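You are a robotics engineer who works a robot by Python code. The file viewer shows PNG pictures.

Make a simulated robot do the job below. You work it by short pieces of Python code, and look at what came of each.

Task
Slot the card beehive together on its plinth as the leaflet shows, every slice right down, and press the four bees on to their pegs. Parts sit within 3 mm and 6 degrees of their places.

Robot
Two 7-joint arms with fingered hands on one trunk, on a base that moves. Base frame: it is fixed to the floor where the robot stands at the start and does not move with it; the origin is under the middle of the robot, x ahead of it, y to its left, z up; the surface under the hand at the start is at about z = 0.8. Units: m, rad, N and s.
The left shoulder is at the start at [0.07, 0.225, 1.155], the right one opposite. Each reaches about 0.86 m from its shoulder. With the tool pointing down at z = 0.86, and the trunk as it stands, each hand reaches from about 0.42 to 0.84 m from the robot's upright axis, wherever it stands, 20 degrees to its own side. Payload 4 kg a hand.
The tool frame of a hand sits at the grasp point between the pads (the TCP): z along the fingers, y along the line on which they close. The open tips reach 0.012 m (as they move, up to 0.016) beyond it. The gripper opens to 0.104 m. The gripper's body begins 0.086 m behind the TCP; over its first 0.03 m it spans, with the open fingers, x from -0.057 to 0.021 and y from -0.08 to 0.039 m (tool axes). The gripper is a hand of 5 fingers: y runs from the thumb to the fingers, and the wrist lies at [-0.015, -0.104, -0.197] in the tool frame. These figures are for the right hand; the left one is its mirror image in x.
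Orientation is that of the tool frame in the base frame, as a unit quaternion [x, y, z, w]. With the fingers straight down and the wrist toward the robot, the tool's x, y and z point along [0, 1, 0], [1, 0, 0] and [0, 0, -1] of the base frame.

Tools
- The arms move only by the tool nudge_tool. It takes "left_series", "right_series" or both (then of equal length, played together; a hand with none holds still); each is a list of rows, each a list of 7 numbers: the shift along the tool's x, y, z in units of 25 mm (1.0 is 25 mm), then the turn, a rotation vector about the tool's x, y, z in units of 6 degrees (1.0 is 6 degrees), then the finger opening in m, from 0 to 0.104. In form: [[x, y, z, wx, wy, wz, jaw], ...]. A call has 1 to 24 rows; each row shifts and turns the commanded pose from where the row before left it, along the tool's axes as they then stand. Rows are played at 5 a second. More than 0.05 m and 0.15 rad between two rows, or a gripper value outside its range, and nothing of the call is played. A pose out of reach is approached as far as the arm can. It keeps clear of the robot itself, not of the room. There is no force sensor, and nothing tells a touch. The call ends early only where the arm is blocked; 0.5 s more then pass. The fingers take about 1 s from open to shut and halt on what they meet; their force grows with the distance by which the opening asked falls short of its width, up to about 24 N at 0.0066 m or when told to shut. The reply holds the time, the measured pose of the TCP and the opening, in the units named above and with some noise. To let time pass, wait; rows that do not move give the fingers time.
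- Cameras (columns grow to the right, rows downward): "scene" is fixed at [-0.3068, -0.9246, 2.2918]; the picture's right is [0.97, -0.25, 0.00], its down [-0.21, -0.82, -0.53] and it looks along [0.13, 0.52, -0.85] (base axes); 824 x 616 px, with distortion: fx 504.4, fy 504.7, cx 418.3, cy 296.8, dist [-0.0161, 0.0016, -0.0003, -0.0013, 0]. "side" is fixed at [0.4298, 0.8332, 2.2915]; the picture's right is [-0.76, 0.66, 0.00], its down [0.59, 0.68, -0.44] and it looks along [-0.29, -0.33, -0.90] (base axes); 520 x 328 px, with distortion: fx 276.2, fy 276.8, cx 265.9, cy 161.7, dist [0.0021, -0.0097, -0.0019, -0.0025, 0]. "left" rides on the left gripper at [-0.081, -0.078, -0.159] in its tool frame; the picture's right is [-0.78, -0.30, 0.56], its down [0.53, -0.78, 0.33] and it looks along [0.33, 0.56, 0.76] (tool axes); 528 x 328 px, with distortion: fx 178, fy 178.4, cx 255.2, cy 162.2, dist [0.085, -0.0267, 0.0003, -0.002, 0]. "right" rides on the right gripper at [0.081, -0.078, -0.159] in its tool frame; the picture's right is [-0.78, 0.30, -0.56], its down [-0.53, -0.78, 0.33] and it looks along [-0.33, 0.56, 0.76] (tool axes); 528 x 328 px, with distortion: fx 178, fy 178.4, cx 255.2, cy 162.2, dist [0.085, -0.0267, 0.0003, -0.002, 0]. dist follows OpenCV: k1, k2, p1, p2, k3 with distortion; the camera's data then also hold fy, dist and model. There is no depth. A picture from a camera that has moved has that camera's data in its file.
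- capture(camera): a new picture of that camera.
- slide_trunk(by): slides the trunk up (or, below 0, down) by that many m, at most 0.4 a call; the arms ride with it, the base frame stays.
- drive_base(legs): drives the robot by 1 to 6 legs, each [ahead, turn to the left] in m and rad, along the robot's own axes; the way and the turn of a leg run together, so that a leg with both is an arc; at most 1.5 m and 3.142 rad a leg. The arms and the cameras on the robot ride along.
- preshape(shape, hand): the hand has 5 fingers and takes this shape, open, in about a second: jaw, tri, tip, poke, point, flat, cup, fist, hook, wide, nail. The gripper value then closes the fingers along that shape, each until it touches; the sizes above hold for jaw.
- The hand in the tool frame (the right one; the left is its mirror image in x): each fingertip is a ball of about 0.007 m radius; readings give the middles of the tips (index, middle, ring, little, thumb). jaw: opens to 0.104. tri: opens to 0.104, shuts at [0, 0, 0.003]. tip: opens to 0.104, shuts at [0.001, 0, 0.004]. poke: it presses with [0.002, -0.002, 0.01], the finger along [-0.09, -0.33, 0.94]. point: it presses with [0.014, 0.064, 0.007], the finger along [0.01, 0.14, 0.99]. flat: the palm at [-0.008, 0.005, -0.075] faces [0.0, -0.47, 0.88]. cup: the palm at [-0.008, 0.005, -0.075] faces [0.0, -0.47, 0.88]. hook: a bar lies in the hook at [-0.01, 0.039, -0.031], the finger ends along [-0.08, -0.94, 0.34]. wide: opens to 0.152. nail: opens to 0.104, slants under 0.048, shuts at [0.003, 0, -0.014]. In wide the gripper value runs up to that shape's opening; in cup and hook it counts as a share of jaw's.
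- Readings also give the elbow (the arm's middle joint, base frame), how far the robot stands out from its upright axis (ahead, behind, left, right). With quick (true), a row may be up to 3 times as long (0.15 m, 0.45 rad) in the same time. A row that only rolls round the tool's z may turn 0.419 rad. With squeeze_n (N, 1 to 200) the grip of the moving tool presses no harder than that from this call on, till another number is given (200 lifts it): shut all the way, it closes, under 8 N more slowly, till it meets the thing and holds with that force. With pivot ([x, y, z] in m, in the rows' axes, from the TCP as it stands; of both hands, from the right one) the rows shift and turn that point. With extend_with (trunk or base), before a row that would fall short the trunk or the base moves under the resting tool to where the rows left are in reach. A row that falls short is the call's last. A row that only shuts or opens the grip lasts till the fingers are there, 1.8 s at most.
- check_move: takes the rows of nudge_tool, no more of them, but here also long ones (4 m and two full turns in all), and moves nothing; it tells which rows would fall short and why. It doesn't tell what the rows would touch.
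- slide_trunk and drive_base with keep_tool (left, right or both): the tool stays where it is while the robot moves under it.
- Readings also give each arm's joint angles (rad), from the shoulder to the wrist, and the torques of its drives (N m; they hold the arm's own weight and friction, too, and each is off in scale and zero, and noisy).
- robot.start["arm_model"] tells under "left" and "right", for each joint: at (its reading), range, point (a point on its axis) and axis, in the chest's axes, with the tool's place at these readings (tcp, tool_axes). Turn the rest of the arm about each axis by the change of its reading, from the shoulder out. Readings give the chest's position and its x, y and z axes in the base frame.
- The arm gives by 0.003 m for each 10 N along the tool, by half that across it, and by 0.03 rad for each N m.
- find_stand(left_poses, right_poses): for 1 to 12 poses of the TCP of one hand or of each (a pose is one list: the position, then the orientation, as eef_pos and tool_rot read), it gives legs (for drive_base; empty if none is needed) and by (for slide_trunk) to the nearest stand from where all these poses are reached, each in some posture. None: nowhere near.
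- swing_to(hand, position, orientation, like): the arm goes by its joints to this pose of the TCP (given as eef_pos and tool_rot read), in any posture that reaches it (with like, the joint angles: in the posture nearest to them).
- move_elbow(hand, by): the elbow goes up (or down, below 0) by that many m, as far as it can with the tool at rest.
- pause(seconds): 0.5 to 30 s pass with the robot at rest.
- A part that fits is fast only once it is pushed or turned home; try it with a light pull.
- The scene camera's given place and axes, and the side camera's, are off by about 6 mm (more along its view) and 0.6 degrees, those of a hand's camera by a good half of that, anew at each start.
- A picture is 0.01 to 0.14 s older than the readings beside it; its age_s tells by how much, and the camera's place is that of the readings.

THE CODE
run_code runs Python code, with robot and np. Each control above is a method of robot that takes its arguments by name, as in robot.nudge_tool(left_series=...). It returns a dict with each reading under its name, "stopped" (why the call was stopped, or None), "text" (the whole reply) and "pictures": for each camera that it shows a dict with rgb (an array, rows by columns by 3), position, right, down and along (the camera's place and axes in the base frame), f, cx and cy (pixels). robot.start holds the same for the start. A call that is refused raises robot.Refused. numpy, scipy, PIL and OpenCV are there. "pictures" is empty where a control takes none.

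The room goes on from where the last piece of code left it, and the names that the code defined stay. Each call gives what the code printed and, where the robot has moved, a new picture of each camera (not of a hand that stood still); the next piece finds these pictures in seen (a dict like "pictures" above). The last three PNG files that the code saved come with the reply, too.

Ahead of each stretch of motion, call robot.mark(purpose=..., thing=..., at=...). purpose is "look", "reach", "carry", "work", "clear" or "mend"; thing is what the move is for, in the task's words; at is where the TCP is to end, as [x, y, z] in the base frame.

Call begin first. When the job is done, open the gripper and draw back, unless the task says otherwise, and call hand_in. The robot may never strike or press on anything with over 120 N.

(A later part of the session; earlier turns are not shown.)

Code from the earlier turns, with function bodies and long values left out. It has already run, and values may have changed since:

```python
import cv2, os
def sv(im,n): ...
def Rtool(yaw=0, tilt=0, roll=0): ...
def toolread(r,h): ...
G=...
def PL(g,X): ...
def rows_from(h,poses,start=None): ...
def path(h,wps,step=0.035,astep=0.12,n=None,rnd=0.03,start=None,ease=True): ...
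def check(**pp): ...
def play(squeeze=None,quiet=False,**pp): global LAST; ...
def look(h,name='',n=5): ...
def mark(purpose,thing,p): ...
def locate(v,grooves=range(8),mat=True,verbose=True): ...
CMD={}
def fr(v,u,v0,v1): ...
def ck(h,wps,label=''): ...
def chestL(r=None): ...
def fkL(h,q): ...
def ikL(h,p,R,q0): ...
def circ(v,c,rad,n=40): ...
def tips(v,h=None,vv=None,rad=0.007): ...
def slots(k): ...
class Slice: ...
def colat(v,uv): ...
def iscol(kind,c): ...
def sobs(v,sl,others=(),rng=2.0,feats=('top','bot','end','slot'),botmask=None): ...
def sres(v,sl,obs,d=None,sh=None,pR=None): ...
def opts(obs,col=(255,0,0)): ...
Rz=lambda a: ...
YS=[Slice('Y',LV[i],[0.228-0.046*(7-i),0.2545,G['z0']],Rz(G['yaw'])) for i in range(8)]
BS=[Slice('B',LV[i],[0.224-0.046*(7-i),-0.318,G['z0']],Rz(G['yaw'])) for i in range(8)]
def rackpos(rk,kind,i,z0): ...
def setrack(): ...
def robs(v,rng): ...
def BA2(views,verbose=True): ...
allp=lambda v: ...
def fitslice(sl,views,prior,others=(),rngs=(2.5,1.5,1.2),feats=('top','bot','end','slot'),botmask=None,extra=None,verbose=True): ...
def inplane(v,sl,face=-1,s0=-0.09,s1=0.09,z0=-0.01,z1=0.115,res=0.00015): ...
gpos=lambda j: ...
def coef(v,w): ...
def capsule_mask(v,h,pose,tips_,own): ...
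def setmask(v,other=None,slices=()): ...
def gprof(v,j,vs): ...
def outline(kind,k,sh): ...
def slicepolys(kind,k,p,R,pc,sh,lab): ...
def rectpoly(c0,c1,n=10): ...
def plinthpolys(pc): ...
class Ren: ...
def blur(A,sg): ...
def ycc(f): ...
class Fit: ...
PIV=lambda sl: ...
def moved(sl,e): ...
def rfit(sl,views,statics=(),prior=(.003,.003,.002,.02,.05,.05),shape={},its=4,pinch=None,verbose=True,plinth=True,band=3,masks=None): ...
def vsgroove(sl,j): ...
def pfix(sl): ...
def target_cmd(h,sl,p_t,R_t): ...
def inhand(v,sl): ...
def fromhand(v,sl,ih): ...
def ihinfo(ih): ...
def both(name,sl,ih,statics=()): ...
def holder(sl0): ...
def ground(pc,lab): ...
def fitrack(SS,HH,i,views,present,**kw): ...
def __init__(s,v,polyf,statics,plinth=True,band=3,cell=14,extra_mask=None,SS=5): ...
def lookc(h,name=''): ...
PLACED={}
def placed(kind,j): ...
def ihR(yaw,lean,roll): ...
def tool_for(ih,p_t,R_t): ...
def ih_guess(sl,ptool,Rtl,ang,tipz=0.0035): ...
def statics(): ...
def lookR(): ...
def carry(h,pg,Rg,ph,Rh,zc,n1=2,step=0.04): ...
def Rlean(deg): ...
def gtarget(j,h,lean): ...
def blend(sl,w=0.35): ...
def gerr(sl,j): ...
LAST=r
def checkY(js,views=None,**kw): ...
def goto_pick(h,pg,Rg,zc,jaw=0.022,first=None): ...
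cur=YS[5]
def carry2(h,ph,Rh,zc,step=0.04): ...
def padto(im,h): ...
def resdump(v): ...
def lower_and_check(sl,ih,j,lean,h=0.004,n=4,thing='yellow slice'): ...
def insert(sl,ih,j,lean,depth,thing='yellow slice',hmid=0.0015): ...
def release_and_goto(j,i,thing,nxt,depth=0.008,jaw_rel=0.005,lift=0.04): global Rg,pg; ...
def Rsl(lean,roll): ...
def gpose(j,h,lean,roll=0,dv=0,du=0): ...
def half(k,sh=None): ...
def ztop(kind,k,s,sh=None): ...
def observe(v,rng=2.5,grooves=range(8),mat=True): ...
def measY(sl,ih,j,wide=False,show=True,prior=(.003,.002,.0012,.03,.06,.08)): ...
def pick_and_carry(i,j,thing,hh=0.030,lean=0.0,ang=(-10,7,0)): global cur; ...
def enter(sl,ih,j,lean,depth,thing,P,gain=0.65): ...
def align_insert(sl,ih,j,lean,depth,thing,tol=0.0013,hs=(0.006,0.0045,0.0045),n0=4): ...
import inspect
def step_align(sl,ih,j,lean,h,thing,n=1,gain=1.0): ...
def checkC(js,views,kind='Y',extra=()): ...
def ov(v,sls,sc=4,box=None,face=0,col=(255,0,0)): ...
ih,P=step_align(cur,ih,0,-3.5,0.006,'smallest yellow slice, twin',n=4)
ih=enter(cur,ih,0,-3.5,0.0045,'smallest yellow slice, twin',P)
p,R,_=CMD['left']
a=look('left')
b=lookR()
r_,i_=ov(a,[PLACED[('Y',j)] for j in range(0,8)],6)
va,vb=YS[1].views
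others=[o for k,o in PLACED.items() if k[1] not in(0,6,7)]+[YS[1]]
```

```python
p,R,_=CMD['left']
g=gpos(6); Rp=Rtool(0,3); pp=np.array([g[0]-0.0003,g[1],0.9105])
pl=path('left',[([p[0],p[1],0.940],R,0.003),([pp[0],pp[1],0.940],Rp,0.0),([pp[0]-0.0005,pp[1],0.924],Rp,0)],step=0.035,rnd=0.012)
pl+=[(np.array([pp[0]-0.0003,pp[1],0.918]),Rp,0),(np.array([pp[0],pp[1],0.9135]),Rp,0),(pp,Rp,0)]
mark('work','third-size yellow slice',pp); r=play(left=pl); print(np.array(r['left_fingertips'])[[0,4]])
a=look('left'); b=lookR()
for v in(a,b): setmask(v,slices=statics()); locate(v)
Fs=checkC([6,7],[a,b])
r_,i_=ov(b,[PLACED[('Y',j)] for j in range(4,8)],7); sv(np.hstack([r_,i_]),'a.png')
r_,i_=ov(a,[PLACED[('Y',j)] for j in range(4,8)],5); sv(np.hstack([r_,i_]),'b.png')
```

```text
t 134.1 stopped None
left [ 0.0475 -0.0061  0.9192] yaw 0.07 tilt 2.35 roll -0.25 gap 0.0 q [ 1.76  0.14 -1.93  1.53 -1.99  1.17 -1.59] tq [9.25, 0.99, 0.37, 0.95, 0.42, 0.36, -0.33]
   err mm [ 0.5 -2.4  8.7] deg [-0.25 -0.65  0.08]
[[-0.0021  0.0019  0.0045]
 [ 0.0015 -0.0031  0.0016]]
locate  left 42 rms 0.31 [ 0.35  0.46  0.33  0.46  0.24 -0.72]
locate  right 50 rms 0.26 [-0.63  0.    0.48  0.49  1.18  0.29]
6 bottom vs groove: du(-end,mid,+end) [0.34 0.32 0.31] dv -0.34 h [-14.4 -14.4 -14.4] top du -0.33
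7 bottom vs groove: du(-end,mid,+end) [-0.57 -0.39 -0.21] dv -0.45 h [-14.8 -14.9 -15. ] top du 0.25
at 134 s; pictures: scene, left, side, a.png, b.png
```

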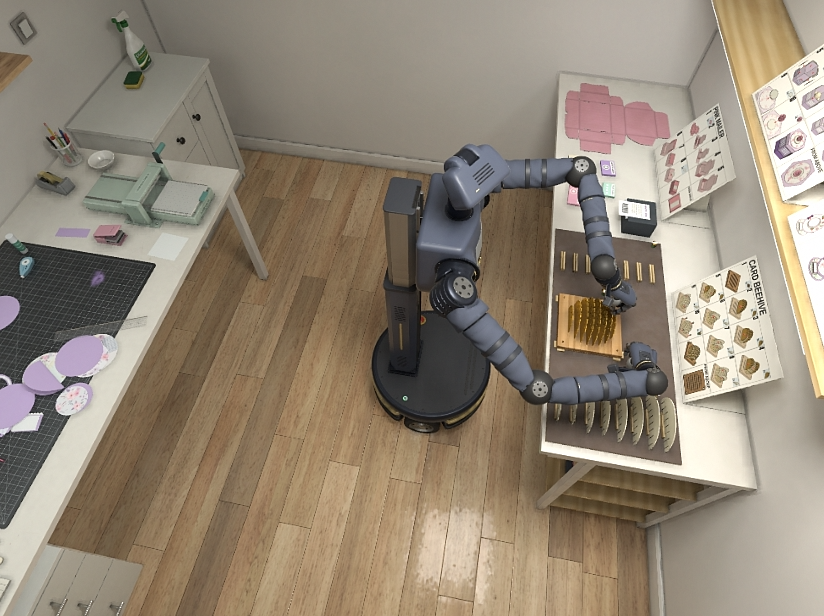

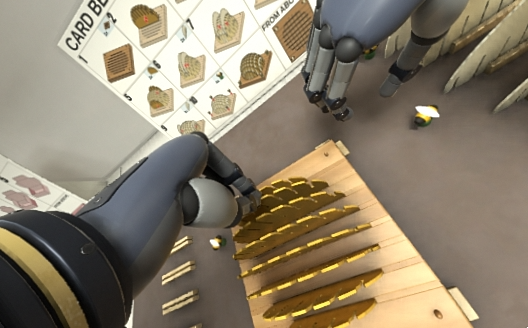

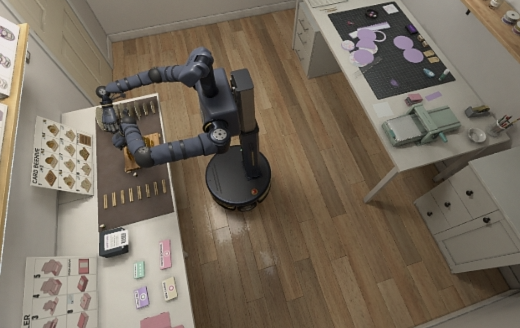

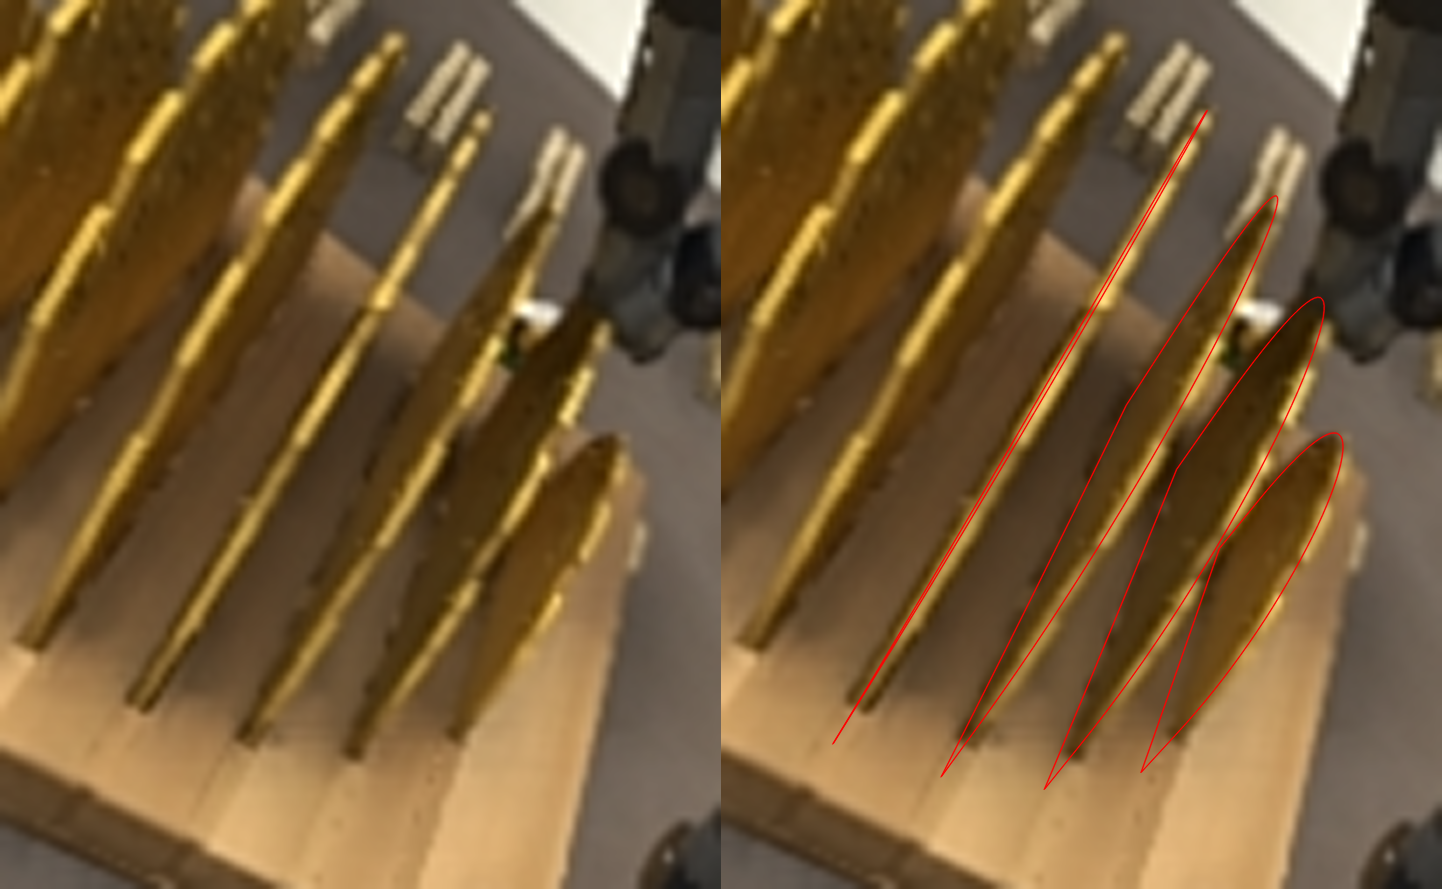

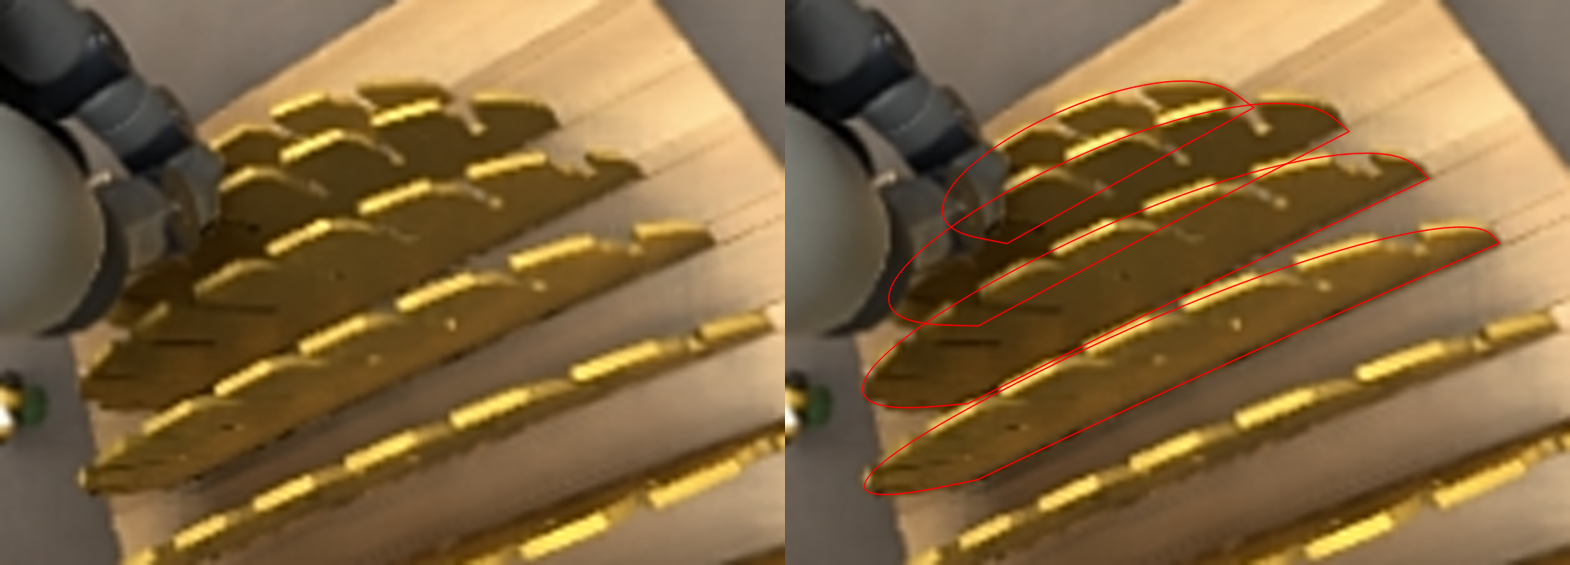

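```python
ims=[]
others=[o for k,o in PLACED.items() if k[1]!=6]
for h0 in(-0.0145,-0.011,-0.008):
    s=placed('Y',6); s.p[2]=gpos(6)[2]+h0
    F=rfit(s,[a,b],others,prior=(.0003,.0003,.004,.002,.03,.02),coarse=0,its=9); vsgroove(s,6)
    ims.append(np.hstack([padto(ov(a,[s],6,box=(222,170,352,245))[1],460),padto(ov(b,[s],5,box=(215,85,300,177))[1],460)]))
sv(np.vstack(ims),'a.png')
sv(np.hstack([ov(b,[s],10,box=(215,65,300,177))[0],ov(cur.views[1],[s],10,box=(215,65,300,177))[0]]),'b.png')
```

```text
p [ 47.8  -4.4 814.4] yaw -0.43 lean -0.58 roll -0.12 [(26.8, 1509), (17.7, 1074)] its 9 last [-0.04 -0.17 -0.11 -3.23  0.54 -0.19] sd [0.07 0.09 0.15 1.38 1.73 1.24] {}
bottom vs groove: du(-end,mid,+end) [0.46 0.44 0.43] dv -0.69 h [-14.1 -14.3 -14.4] top du -0.48
p [ 47.9  -4.2 815.7] yaw -0.38 lean -0.75 roll 0.08 [(26.6, 1535), (18.1, 1079)] its 9 last [ 0.03  0.   -0.28 -0.69  0.72 -0.71] sd [0.06 0.08 0.15 1.33 1.64 0.96] {}
bottom vs groove: du(-end,mid,+end) [0.61 0.54 0.47] dv -0.53 h [-13.  -12.9 -12.8] top du -0.64
p [ 48.4  -3.3 818. ] yaw -0.38 lean -1.48 roll 0.18 [(27.2, 1525), (19.5, 1060)] its 9 last [-0.02  0.05 -0.22  0.53  0.95  0.55] sd [0.07 0.09 0.15 1.35 1.67 1.18] {}
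bottom vs groove: du(-end,mid,+end) [1.19 1.11 1.02] dv 0.36 h [-10.8 -10.6 -10.4] top du -1.23
at 134 s; pictures: a.png, b.png
```

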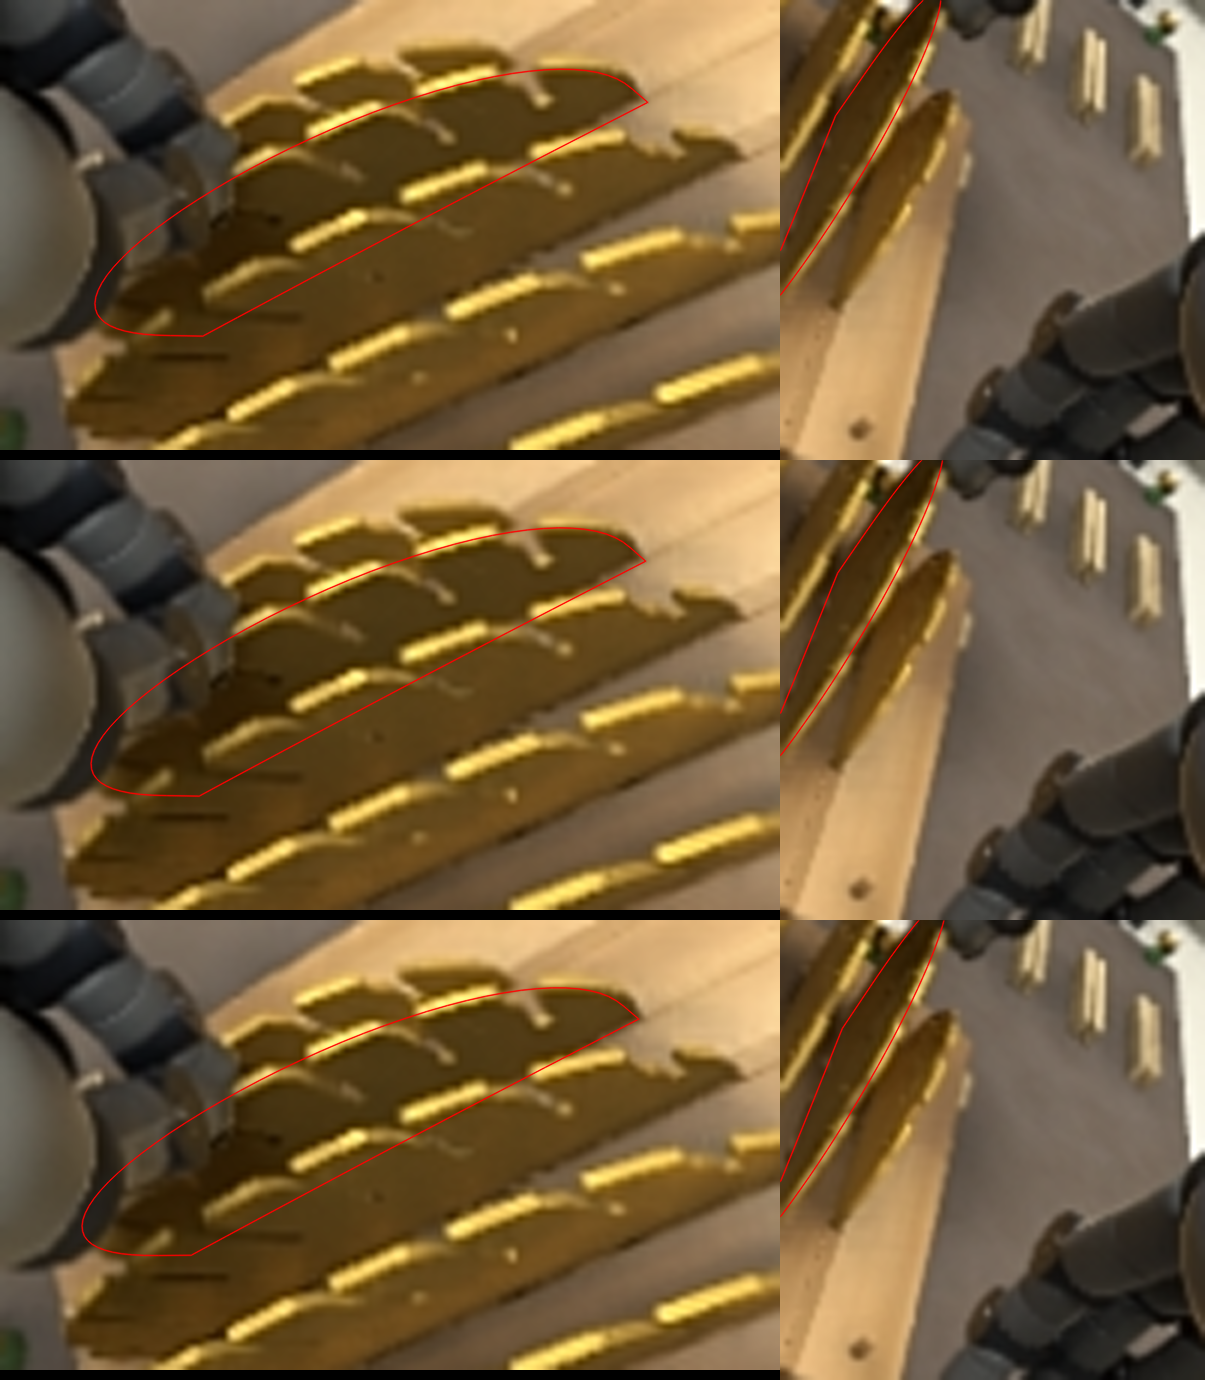

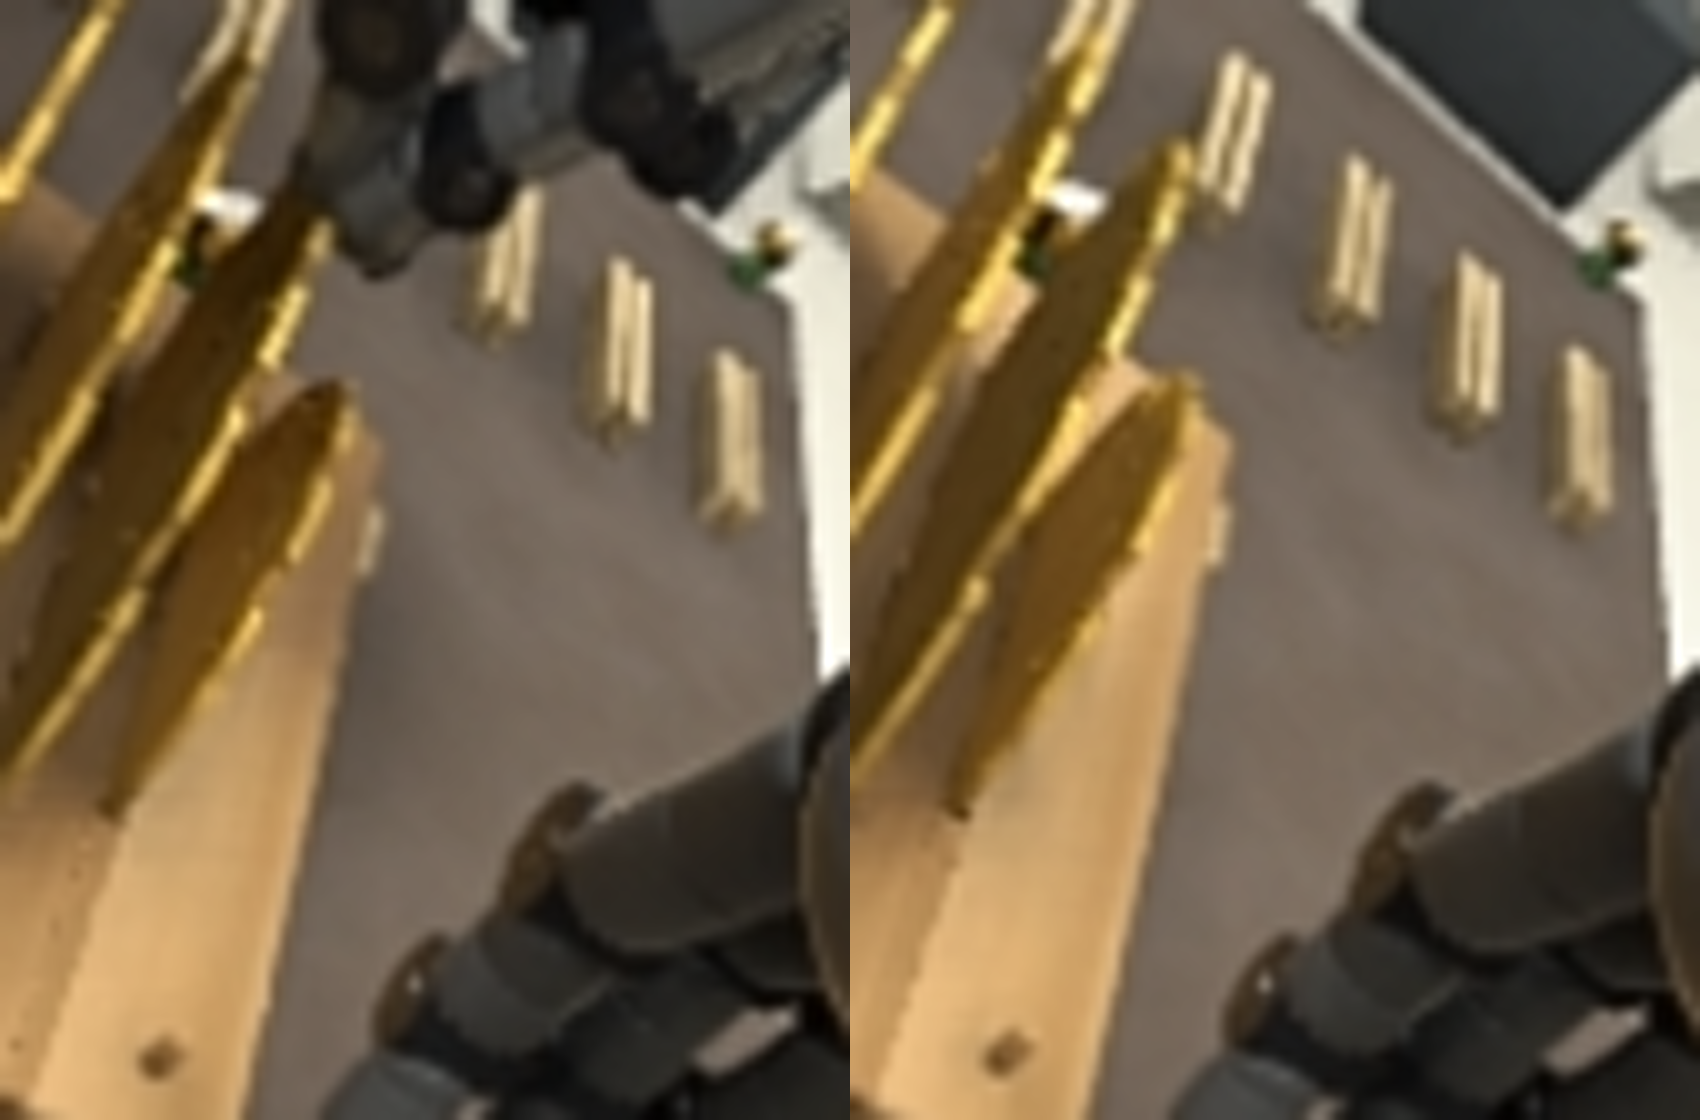

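```python
s=PLACED[('Y',6)]
def tipov(v,h,box,sc,sls=()):
    raw,im=ov(v,list(sls),sc,box=box)
    p,R=toolread(LAST,h); T=np.array(LAST[h+'_fingertips']); Q=p+T@R.T
    for q in Q:
        c=(v.P(q[None])[0]-box[:2]+0.5)*sc-0.5; d=np.linalg.norm(q-v.cam()[0]); rr=0.007/d*178*sc
        cv2.circle(im,tuple(c.round().astype(int)),int(rr),(0,255,0),1,cv2.LINE_AA)
    c=(v.P(p[None])[0]-box[:2]+0.5)*sc-0.5; cv2.circle(im,tuple(c.round().astype(int)),3,(0,255,255),-1)
    return np.hstack([raw,im])
sv(tipov(b,'left',np.array((220,40,290,110)),12,[PLACED[('Y',j)] for j in(5,6,7)]),'a.png')
sv(tipov(a,'left',np.array((215,165,285,240)),12,[PLACED[('Y',j)] for j in(5,6,7)]),'b.png')
print(LAST['left_fingertips'])
```

```text
[[-0.0021, 0.0019, 0.0045], [0.009, -0.0037, -0.0535], [0.0253, -0.0061, -0.06], [0.0358, -0.0067, -0.0669], [0.0015, -0.0031, 0.0016]]
at 134 s; pictures: a.png, b.png
```

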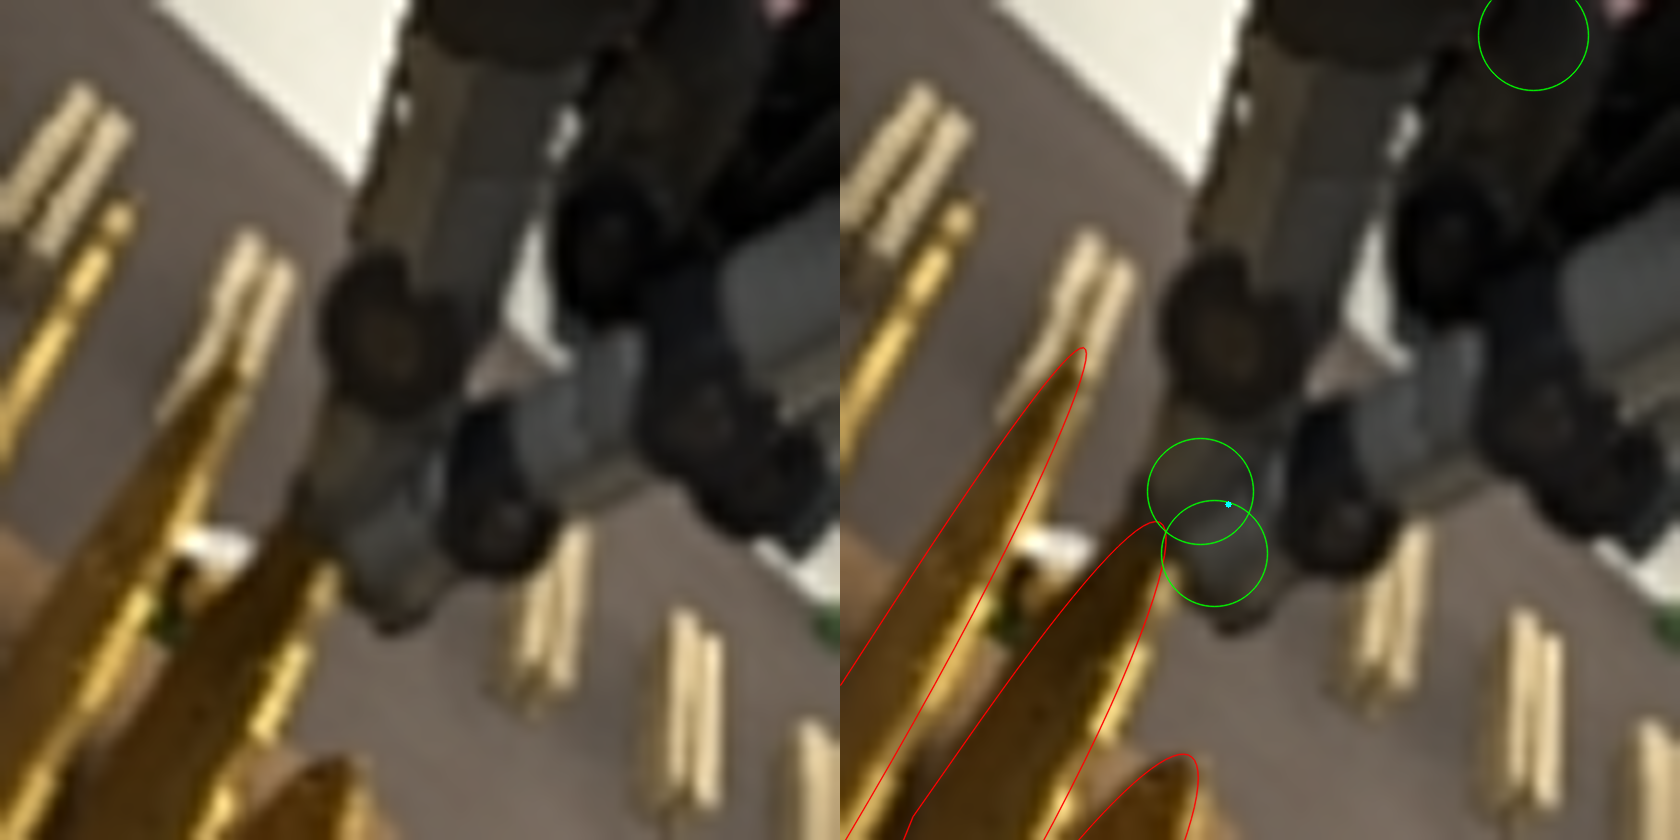

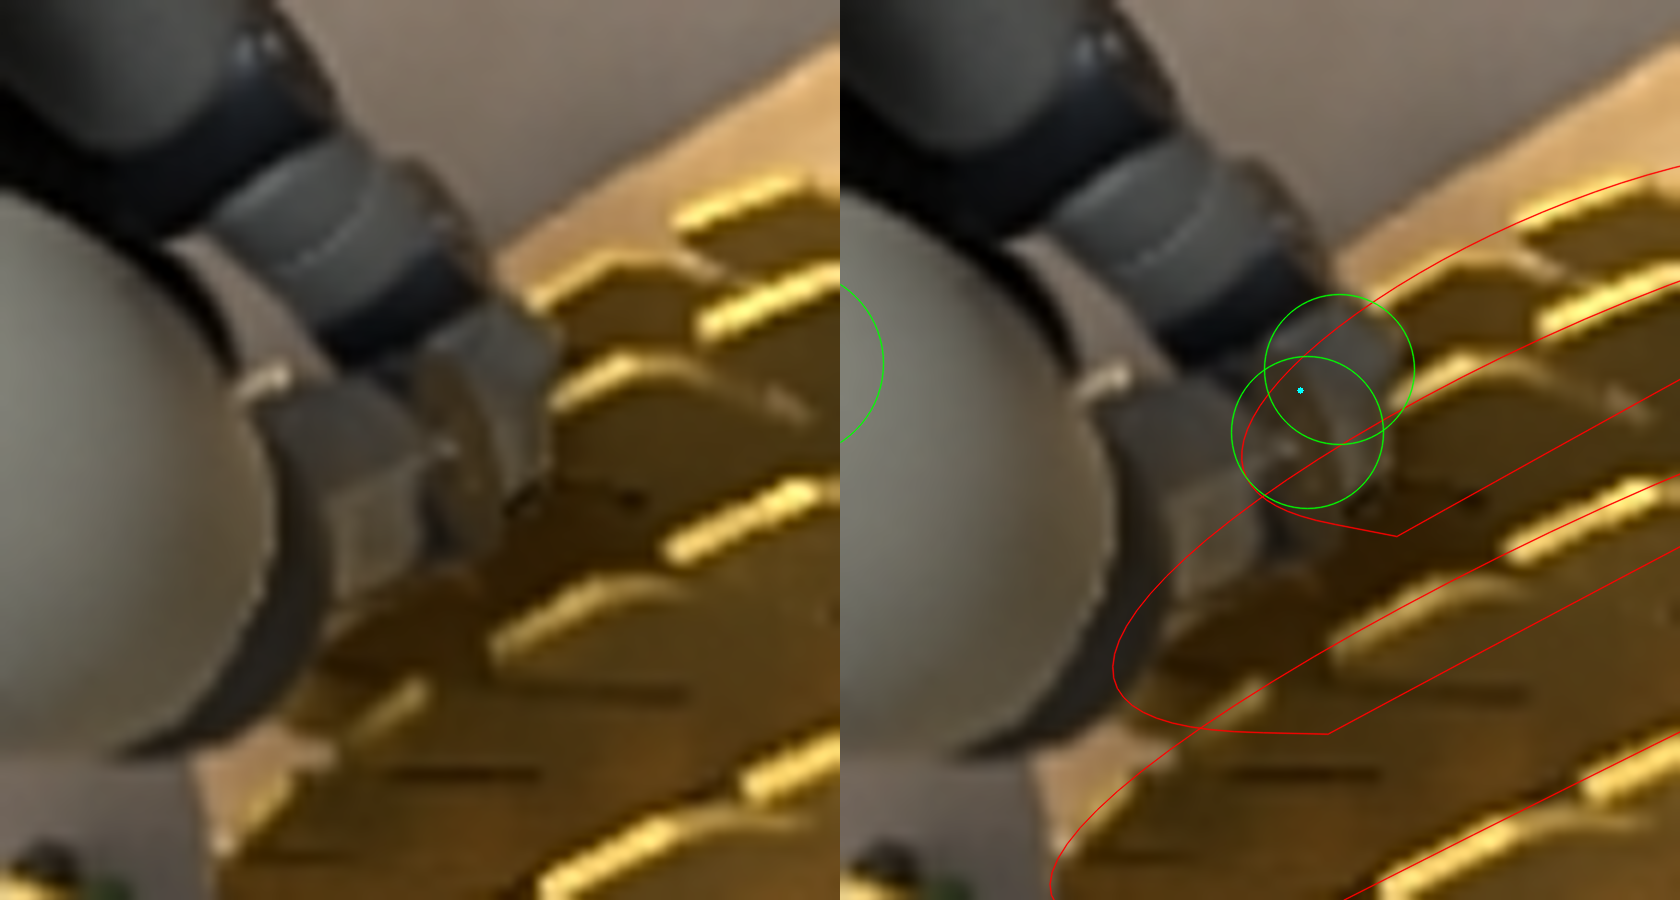

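```python
print({k:(type(x).__name__,getattr(x,'shape',None)) for k,x in a.__dict__.items()})
for i in range(8): print(i,BS[i].kind,BS[i].k,np.round(BS[i].p,4))
import copy
def simview(v0,p,R):
    v=copy.copy(v0); v.pt=np.array(p,float); v.Rt=R
    for n in('d','dx','x','corr'):
        if hasattr(v,n): setattr(v,n,np.zeros_like(getattr(v,n)))
    return v
ims=[]
for p_,R_ in(([-0.08,0.17,0.87],Rtool(0,-15)),([-0.06,0.18,0.88],Rtool(-15,-12)),([-0.04,0.19,0.88],Rtool(-30,-12)),([-0.08,0.16,0.88],Rtool(-10,-22))):
    v=simview(a,p_,R_); im=a.rgb.copy()//2; im[a.hmask>0]=(60,60,160)
    sl=[placed('Y',j) for j in range(8)]
    for j,h in((3,0.1),(0,0.06),(7,0.06),(4,0)):
        s=placed('B',j); s.p=s.p+[0,0,h]; sl.append(s)
    for s in sl: cv2.polylines(im,[v.P(s.lines(face=0,sl=False)[0][0]).round().astype(np.int32)],True,(255,200,0) if s.kind=='Y' else (255,255,255),1)
    q=np.array([PL(G,np.array([x,y,0])) for x,y in((-.1047,-.1047),(-.1047,.1047),(.1047,.1047),(.1047,-.1047))]); cv2.polylines(im,[v.P(q).round().astype(np.int32)],True,(255,0,0),1)
    ims.append(im); print(v.cam()[0])
sv(np.vstack([np.hstack(ims[:2]),np.hstack(ims[2:])]),'a.png')
```

```text
{'c': ('dict', None), 'h': ('str', None), 'name': ('str', None), 'rgb': ('ndarray', (328, 528, 3)), 'f': ('ndarray', (328, 528, 3)), 'r': ('dict', None), 'd': ('ndarray', (6,)), 'obs': ('list', None), 'pt': ('ndarray', (3,)), 'Rt': ('ndarray', (3, 3)), 'cmd': ('dict', None), 'hmask': ('ndarray', (328, 528)), 'mask': ('ndarray', (328, 528)), '_c': ('dict', None)}
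0 B 3 [-0.1013 -0.3131  0.8059]
1 B 3 [-0.055  -0.3139  0.8059]
2 B 2 [-0.0087 -0.3147  0.8059]
3 B 2 [ 0.0375 -0.3155  0.8059]
4 B 1 [ 0.0838 -0.3163  0.8059]
5 B 1 [ 0.1301 -0.3171  0.8059]
6 B 0 [ 0.1764 -0.3179  0.8059]
7 B 0 [ 0.2226 -0.3187  0.8059]
[-0.196   0.0856  1.0022]
[-0.1871  0.1266  1.0181]
[-0.1766  0.1713  1.0181]
[-0.2239  0.0996  0.9971]
at 134 s; pictures: a.png
```

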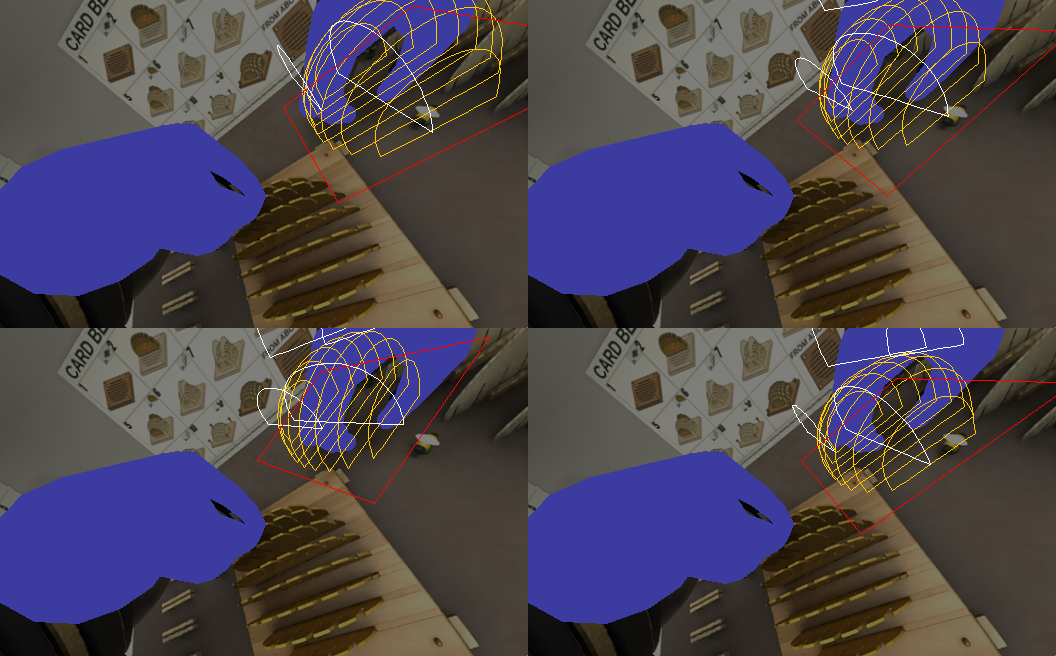

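```python
def simshow(p_,R_):
    v=simview(a,p_,R_); v._c={}; im=np.full_like(a.rgb,40); m=a.hmask>0; m[:,290:]=False; im[m]=(60,60,160)
    sl=[placed('Y',j) for j in range(8)]
    for j,h in((3,0.09),(0,0.05),(7,0.05),(4,0)):
        s=placed('B',j); s.p=s.p+[0,0,h]; sl.append(s)
    for s in sl: cv2.polylines(im,[v.P(s.lines(face=0,sl=False)[0][0]).round().astype(np.int32)],True,(255,200,0) if s.kind=='Y' else (255,255,255),1)
    q=np.array([PL(G,np.array([x,y,0])) for x,y in((-.1047,-.1047),(-.1047,.1047),(.1047,.1047),(.1047,-.1047))]); cv2.polylines(im,[v.P(q).round().astype(np.int32)],True,(255,0,0),1)
    print(np.round(v.cam()[0],3)); return im
C=(([-0.05,0.16,0.91],Rtool(-20,-30)),([-0.03,0.16,0.91],Rtool(-35,-28)),([-0.04,0.15,0.92],Rtool(-10,-35)),([-0.01,0.16,0.90],Rtool(-50,-28)))
ims=[simshow(*c) for c in C]
sv(np.vstack([np.hstack(ims[:2]),np.hstack(ims[2:])]),'a.png')
p,R,_=CMD['left']
for c in C:
    pl=path('left',[(p+[0,0,0.04],R,0.0),(c[0],c[1],0.03)],step=0.035,rnd=0.02); print(len(pl)); r=check(left=pl)
print(LAST['left_elbow'] if 'left_elbow' in LAST else [k for k in LAST])
```

```text
[-0.216  0.131  1.008]
[-0.195  0.173  1.013]
[-0.207  0.094  1.005]
[-0.166  0.215  1.003]
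9
left hand would fall short: row 7, 8, 9 (row 7: joint 5 at its end (1 is at the shoulder); short by 0.01 m and 0.035 rad; another posture of the arm reaches the last pose; with extend_with the robot looks for a place from which the rows are in reach)
left fingertips at the last pose, as now bent (base frame): [[0.492, -0.09, 0.908], [0.476, -0.059, 0.954], [0.483, -0.043, 0.96], [0.488, -0.033, 0.964], [0.491, -0.083, 0.907]]
10
every row is in reach
left fingertips at the last pose, as now bent (base frame): [[0.509, -0.098, 0.908], [0.502, -0.065, 0.955], [0.513, -0.052, 0.961], [0.521, -0.044, 0.965], [0.51, -0.091, 0.907]]
9
left hand would fall short: row 8, 9 (row 8: joint 3, 5 at its end (1 is at the shoulder); short by 0.025 m and 0.105 rad; another posture of the arm reaches the last pose; with extend_with the robot looks for a place from which the rows are in reach)
left fingertips at the last pose, as now bent (base frame): [[0.498, -0.103, 0.918], [0.473, -0.073, 0.961], [0.477, -0.056, 0.966], [0.48, -0.045, 0.97], [0.496, -0.097, 0.917]]
13
every row is in reach
left fingertips at the last pose, as now bent (base frame): [[0.527, -0.106, 0.898], [0.528, -0.072, 0.945], [0.542, -0.063, 0.951], [0.552, -0.056, 0.955], [0.529, -0.1, 0.897]]
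[0.4614, 0.0681, 1.2149]
at 134 s; pictures: scene, side, a.png
```

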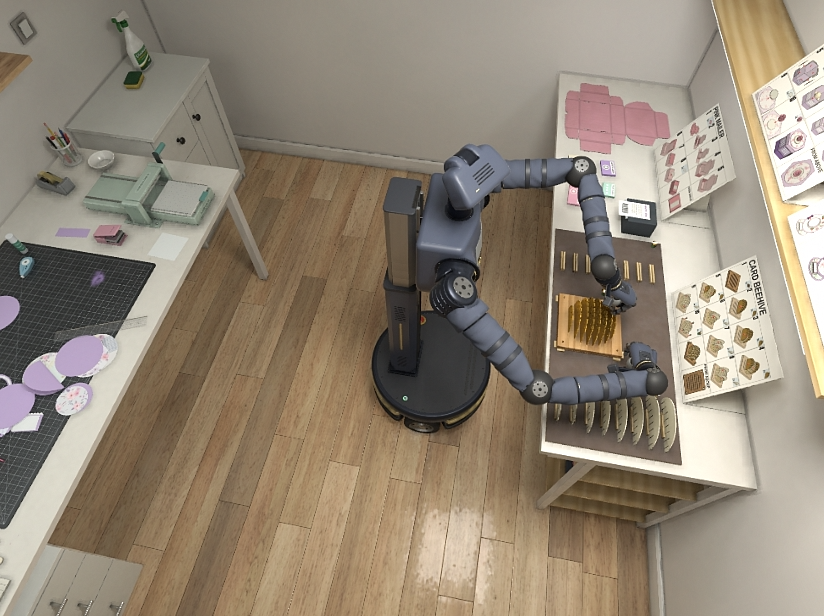

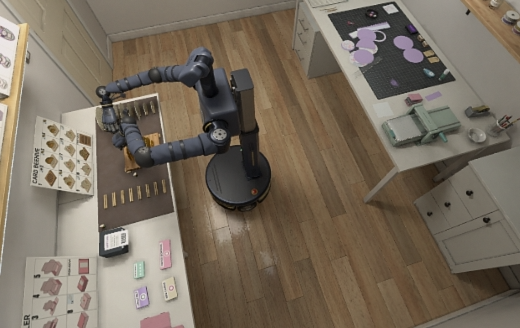

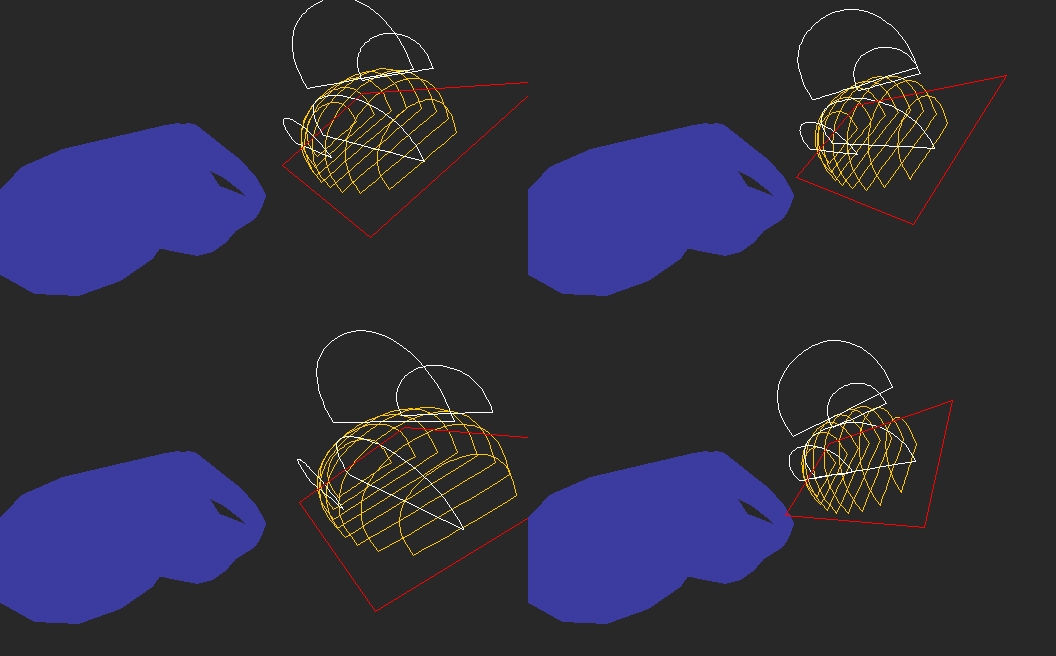

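```python
p,R,_=CMD['left']
LP=(np.array([-0.03,0.18,0.905]),Rtool(-33,-26))
plL=path('left',[(p+[0,0,0.045],R,0.0),([0.0,0.13,0.945],Rtool(-20,-15),0.02),(LP[0],LP[1],0.03)],step=0.035,rnd=0.02); print(len(plL)); r=check(left=plL)
p,R,_=CMD['right']; print(p)
hov=np.array([0.2226,-0.3187,0.945])
plR=path('right',[([p[0]+0.01,p[1]-0.02,0.945],Rtool(70,-9),0.04),(hov,Rtool(0),0.026)],step=0.035,rnd=0.03); print(len(plR)); r=check(right=plR)
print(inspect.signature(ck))
for i,vv in((7,0.01),(0,-0.07),(1,0.07)):
    q=BS[i].p
    ck('right',[(hov,Rtool(0)),(np.array([q[0],q[1],0.945]),Rtool(0)),(np.array([q[0],q[1],0.86]),Rtool(0)),(np.array([q[0],q[1],1.02]),Rtool(0)),(np.array([-0.003,vv,1.02]),Rtool(90)),(np.array([-0.003,vv,0.89]),Rtool(90))],str(i))
```

```text
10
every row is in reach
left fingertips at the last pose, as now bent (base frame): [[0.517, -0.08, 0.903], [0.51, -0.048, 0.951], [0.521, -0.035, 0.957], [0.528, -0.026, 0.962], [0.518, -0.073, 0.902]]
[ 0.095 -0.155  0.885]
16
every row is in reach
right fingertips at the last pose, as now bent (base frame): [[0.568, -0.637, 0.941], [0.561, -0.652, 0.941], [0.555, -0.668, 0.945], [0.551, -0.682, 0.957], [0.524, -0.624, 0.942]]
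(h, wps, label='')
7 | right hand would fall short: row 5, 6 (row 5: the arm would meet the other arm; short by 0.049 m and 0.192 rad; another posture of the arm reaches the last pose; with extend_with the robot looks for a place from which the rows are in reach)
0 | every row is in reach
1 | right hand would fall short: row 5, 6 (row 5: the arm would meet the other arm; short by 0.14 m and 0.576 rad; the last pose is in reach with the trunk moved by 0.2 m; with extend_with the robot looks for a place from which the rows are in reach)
at 134 s; pictures: scene, side
```

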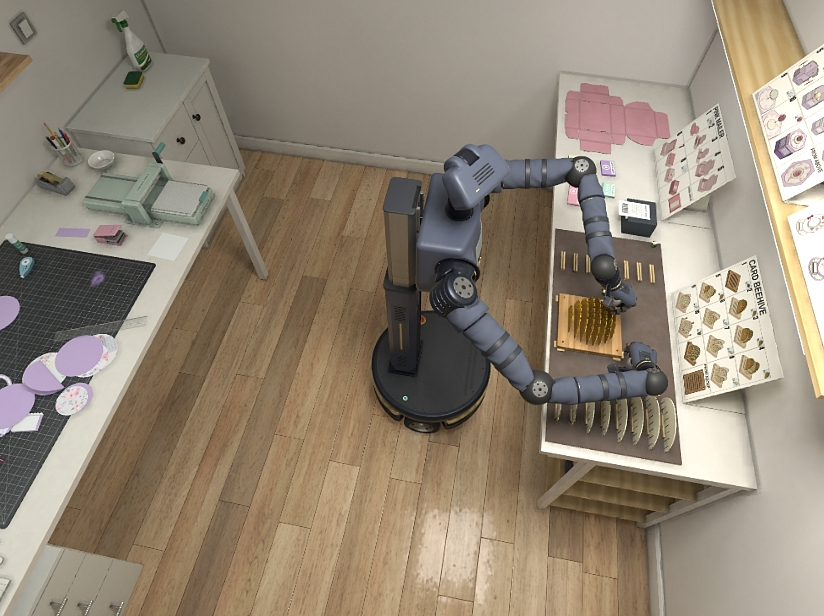

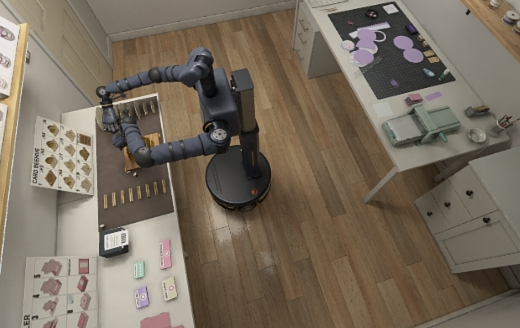

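```python
mark('clear','third-size yellow slice',LP[0]); r=play(left=plL)
a=look('left'); b=lookR()
for v in(a,b): setmask(v,slices=statics()); locate(v)
Fs=checkC(range(8),[a,b])
r_,i_=ov(b,[PLACED[('Y',j)] for j in range(0,8)],5); sv(np.hstack([r_,i_]),'a.png')
r_,i_=ov(a,[PLACED[('Y',j)] for j in range(0,8)],5); sv(np.hstack([r_,i_]),'b.png')
```

```text
t 136.8 stopped None
left [-0.0301  0.1794  0.9042] yaw -32.65 tilt -25.84 roll 0.10 gap 0.0302 q [ 1.11  1.14 -1.48  2.24 -2.86  0.61 -2.05] tq [10.05, 3.32, 5.97, 3.61, -0.77, -0.66, -0.02]
   err mm [-0.1 -0.6 -0.8] deg [0.16 0.09 0.4 ]
locate  left 33 rms 0.33 [ 0.69  0.06 -0.47  0.5   0.36  0.2 ]
locate  right 50 rms 0.38 [ 0.58  0.   -0.13  0.63  0.37  0.08]
0 bottom vs groove: du(-end,mid,+end) [0.08 0.24 0.4 ] dv 1.33 h [-13.6 -13.7 -13.8] top du 0.42
1 bottom vs groove: du(-end,mid,+end) [-1.33 -0.93 -0.53] dv 1.42 h [-13.7 -13.5 -13.4] top du -0.12
2 bottom vs groove: du(-end,mid,+end) [-1.02 -0.72 -0.42] dv 0.84 h [-14.1 -13.7 -13.4] top du 0.21
3 bottom vs groove: du(-end,mid,+end) [-0.38 -0.24 -0.09] dv 0.79 h [-14.3 -14.1 -14. ] top du 0.15
4 bottom vs groove: du(-end,mid,+end) [-0.    0.11  0.22] dv 0.85 h [-14.6 -14.2 -13.9] top du 0.30
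5 bottom vs groove: du(-end,mid,+end) [0.34 0.51 0.69] dv 0.95 h [-14.5 -14.2 -13.8] top du 0.42
6 bottom vs groove: du(-end,mid,+end) [0.58 0.59 0.59] dv 0.22 h [-13.8 -13.7 -13.5] top du -0.81
7 bottom vs groove: du(-end,mid,+end) [-0.32 -0.16 -0.  ] dv -0.14 h [-15.7 -15.7 -15.7] top du 0.40
at 137 s; pictures: scene, left, side, a.png, b.png
```

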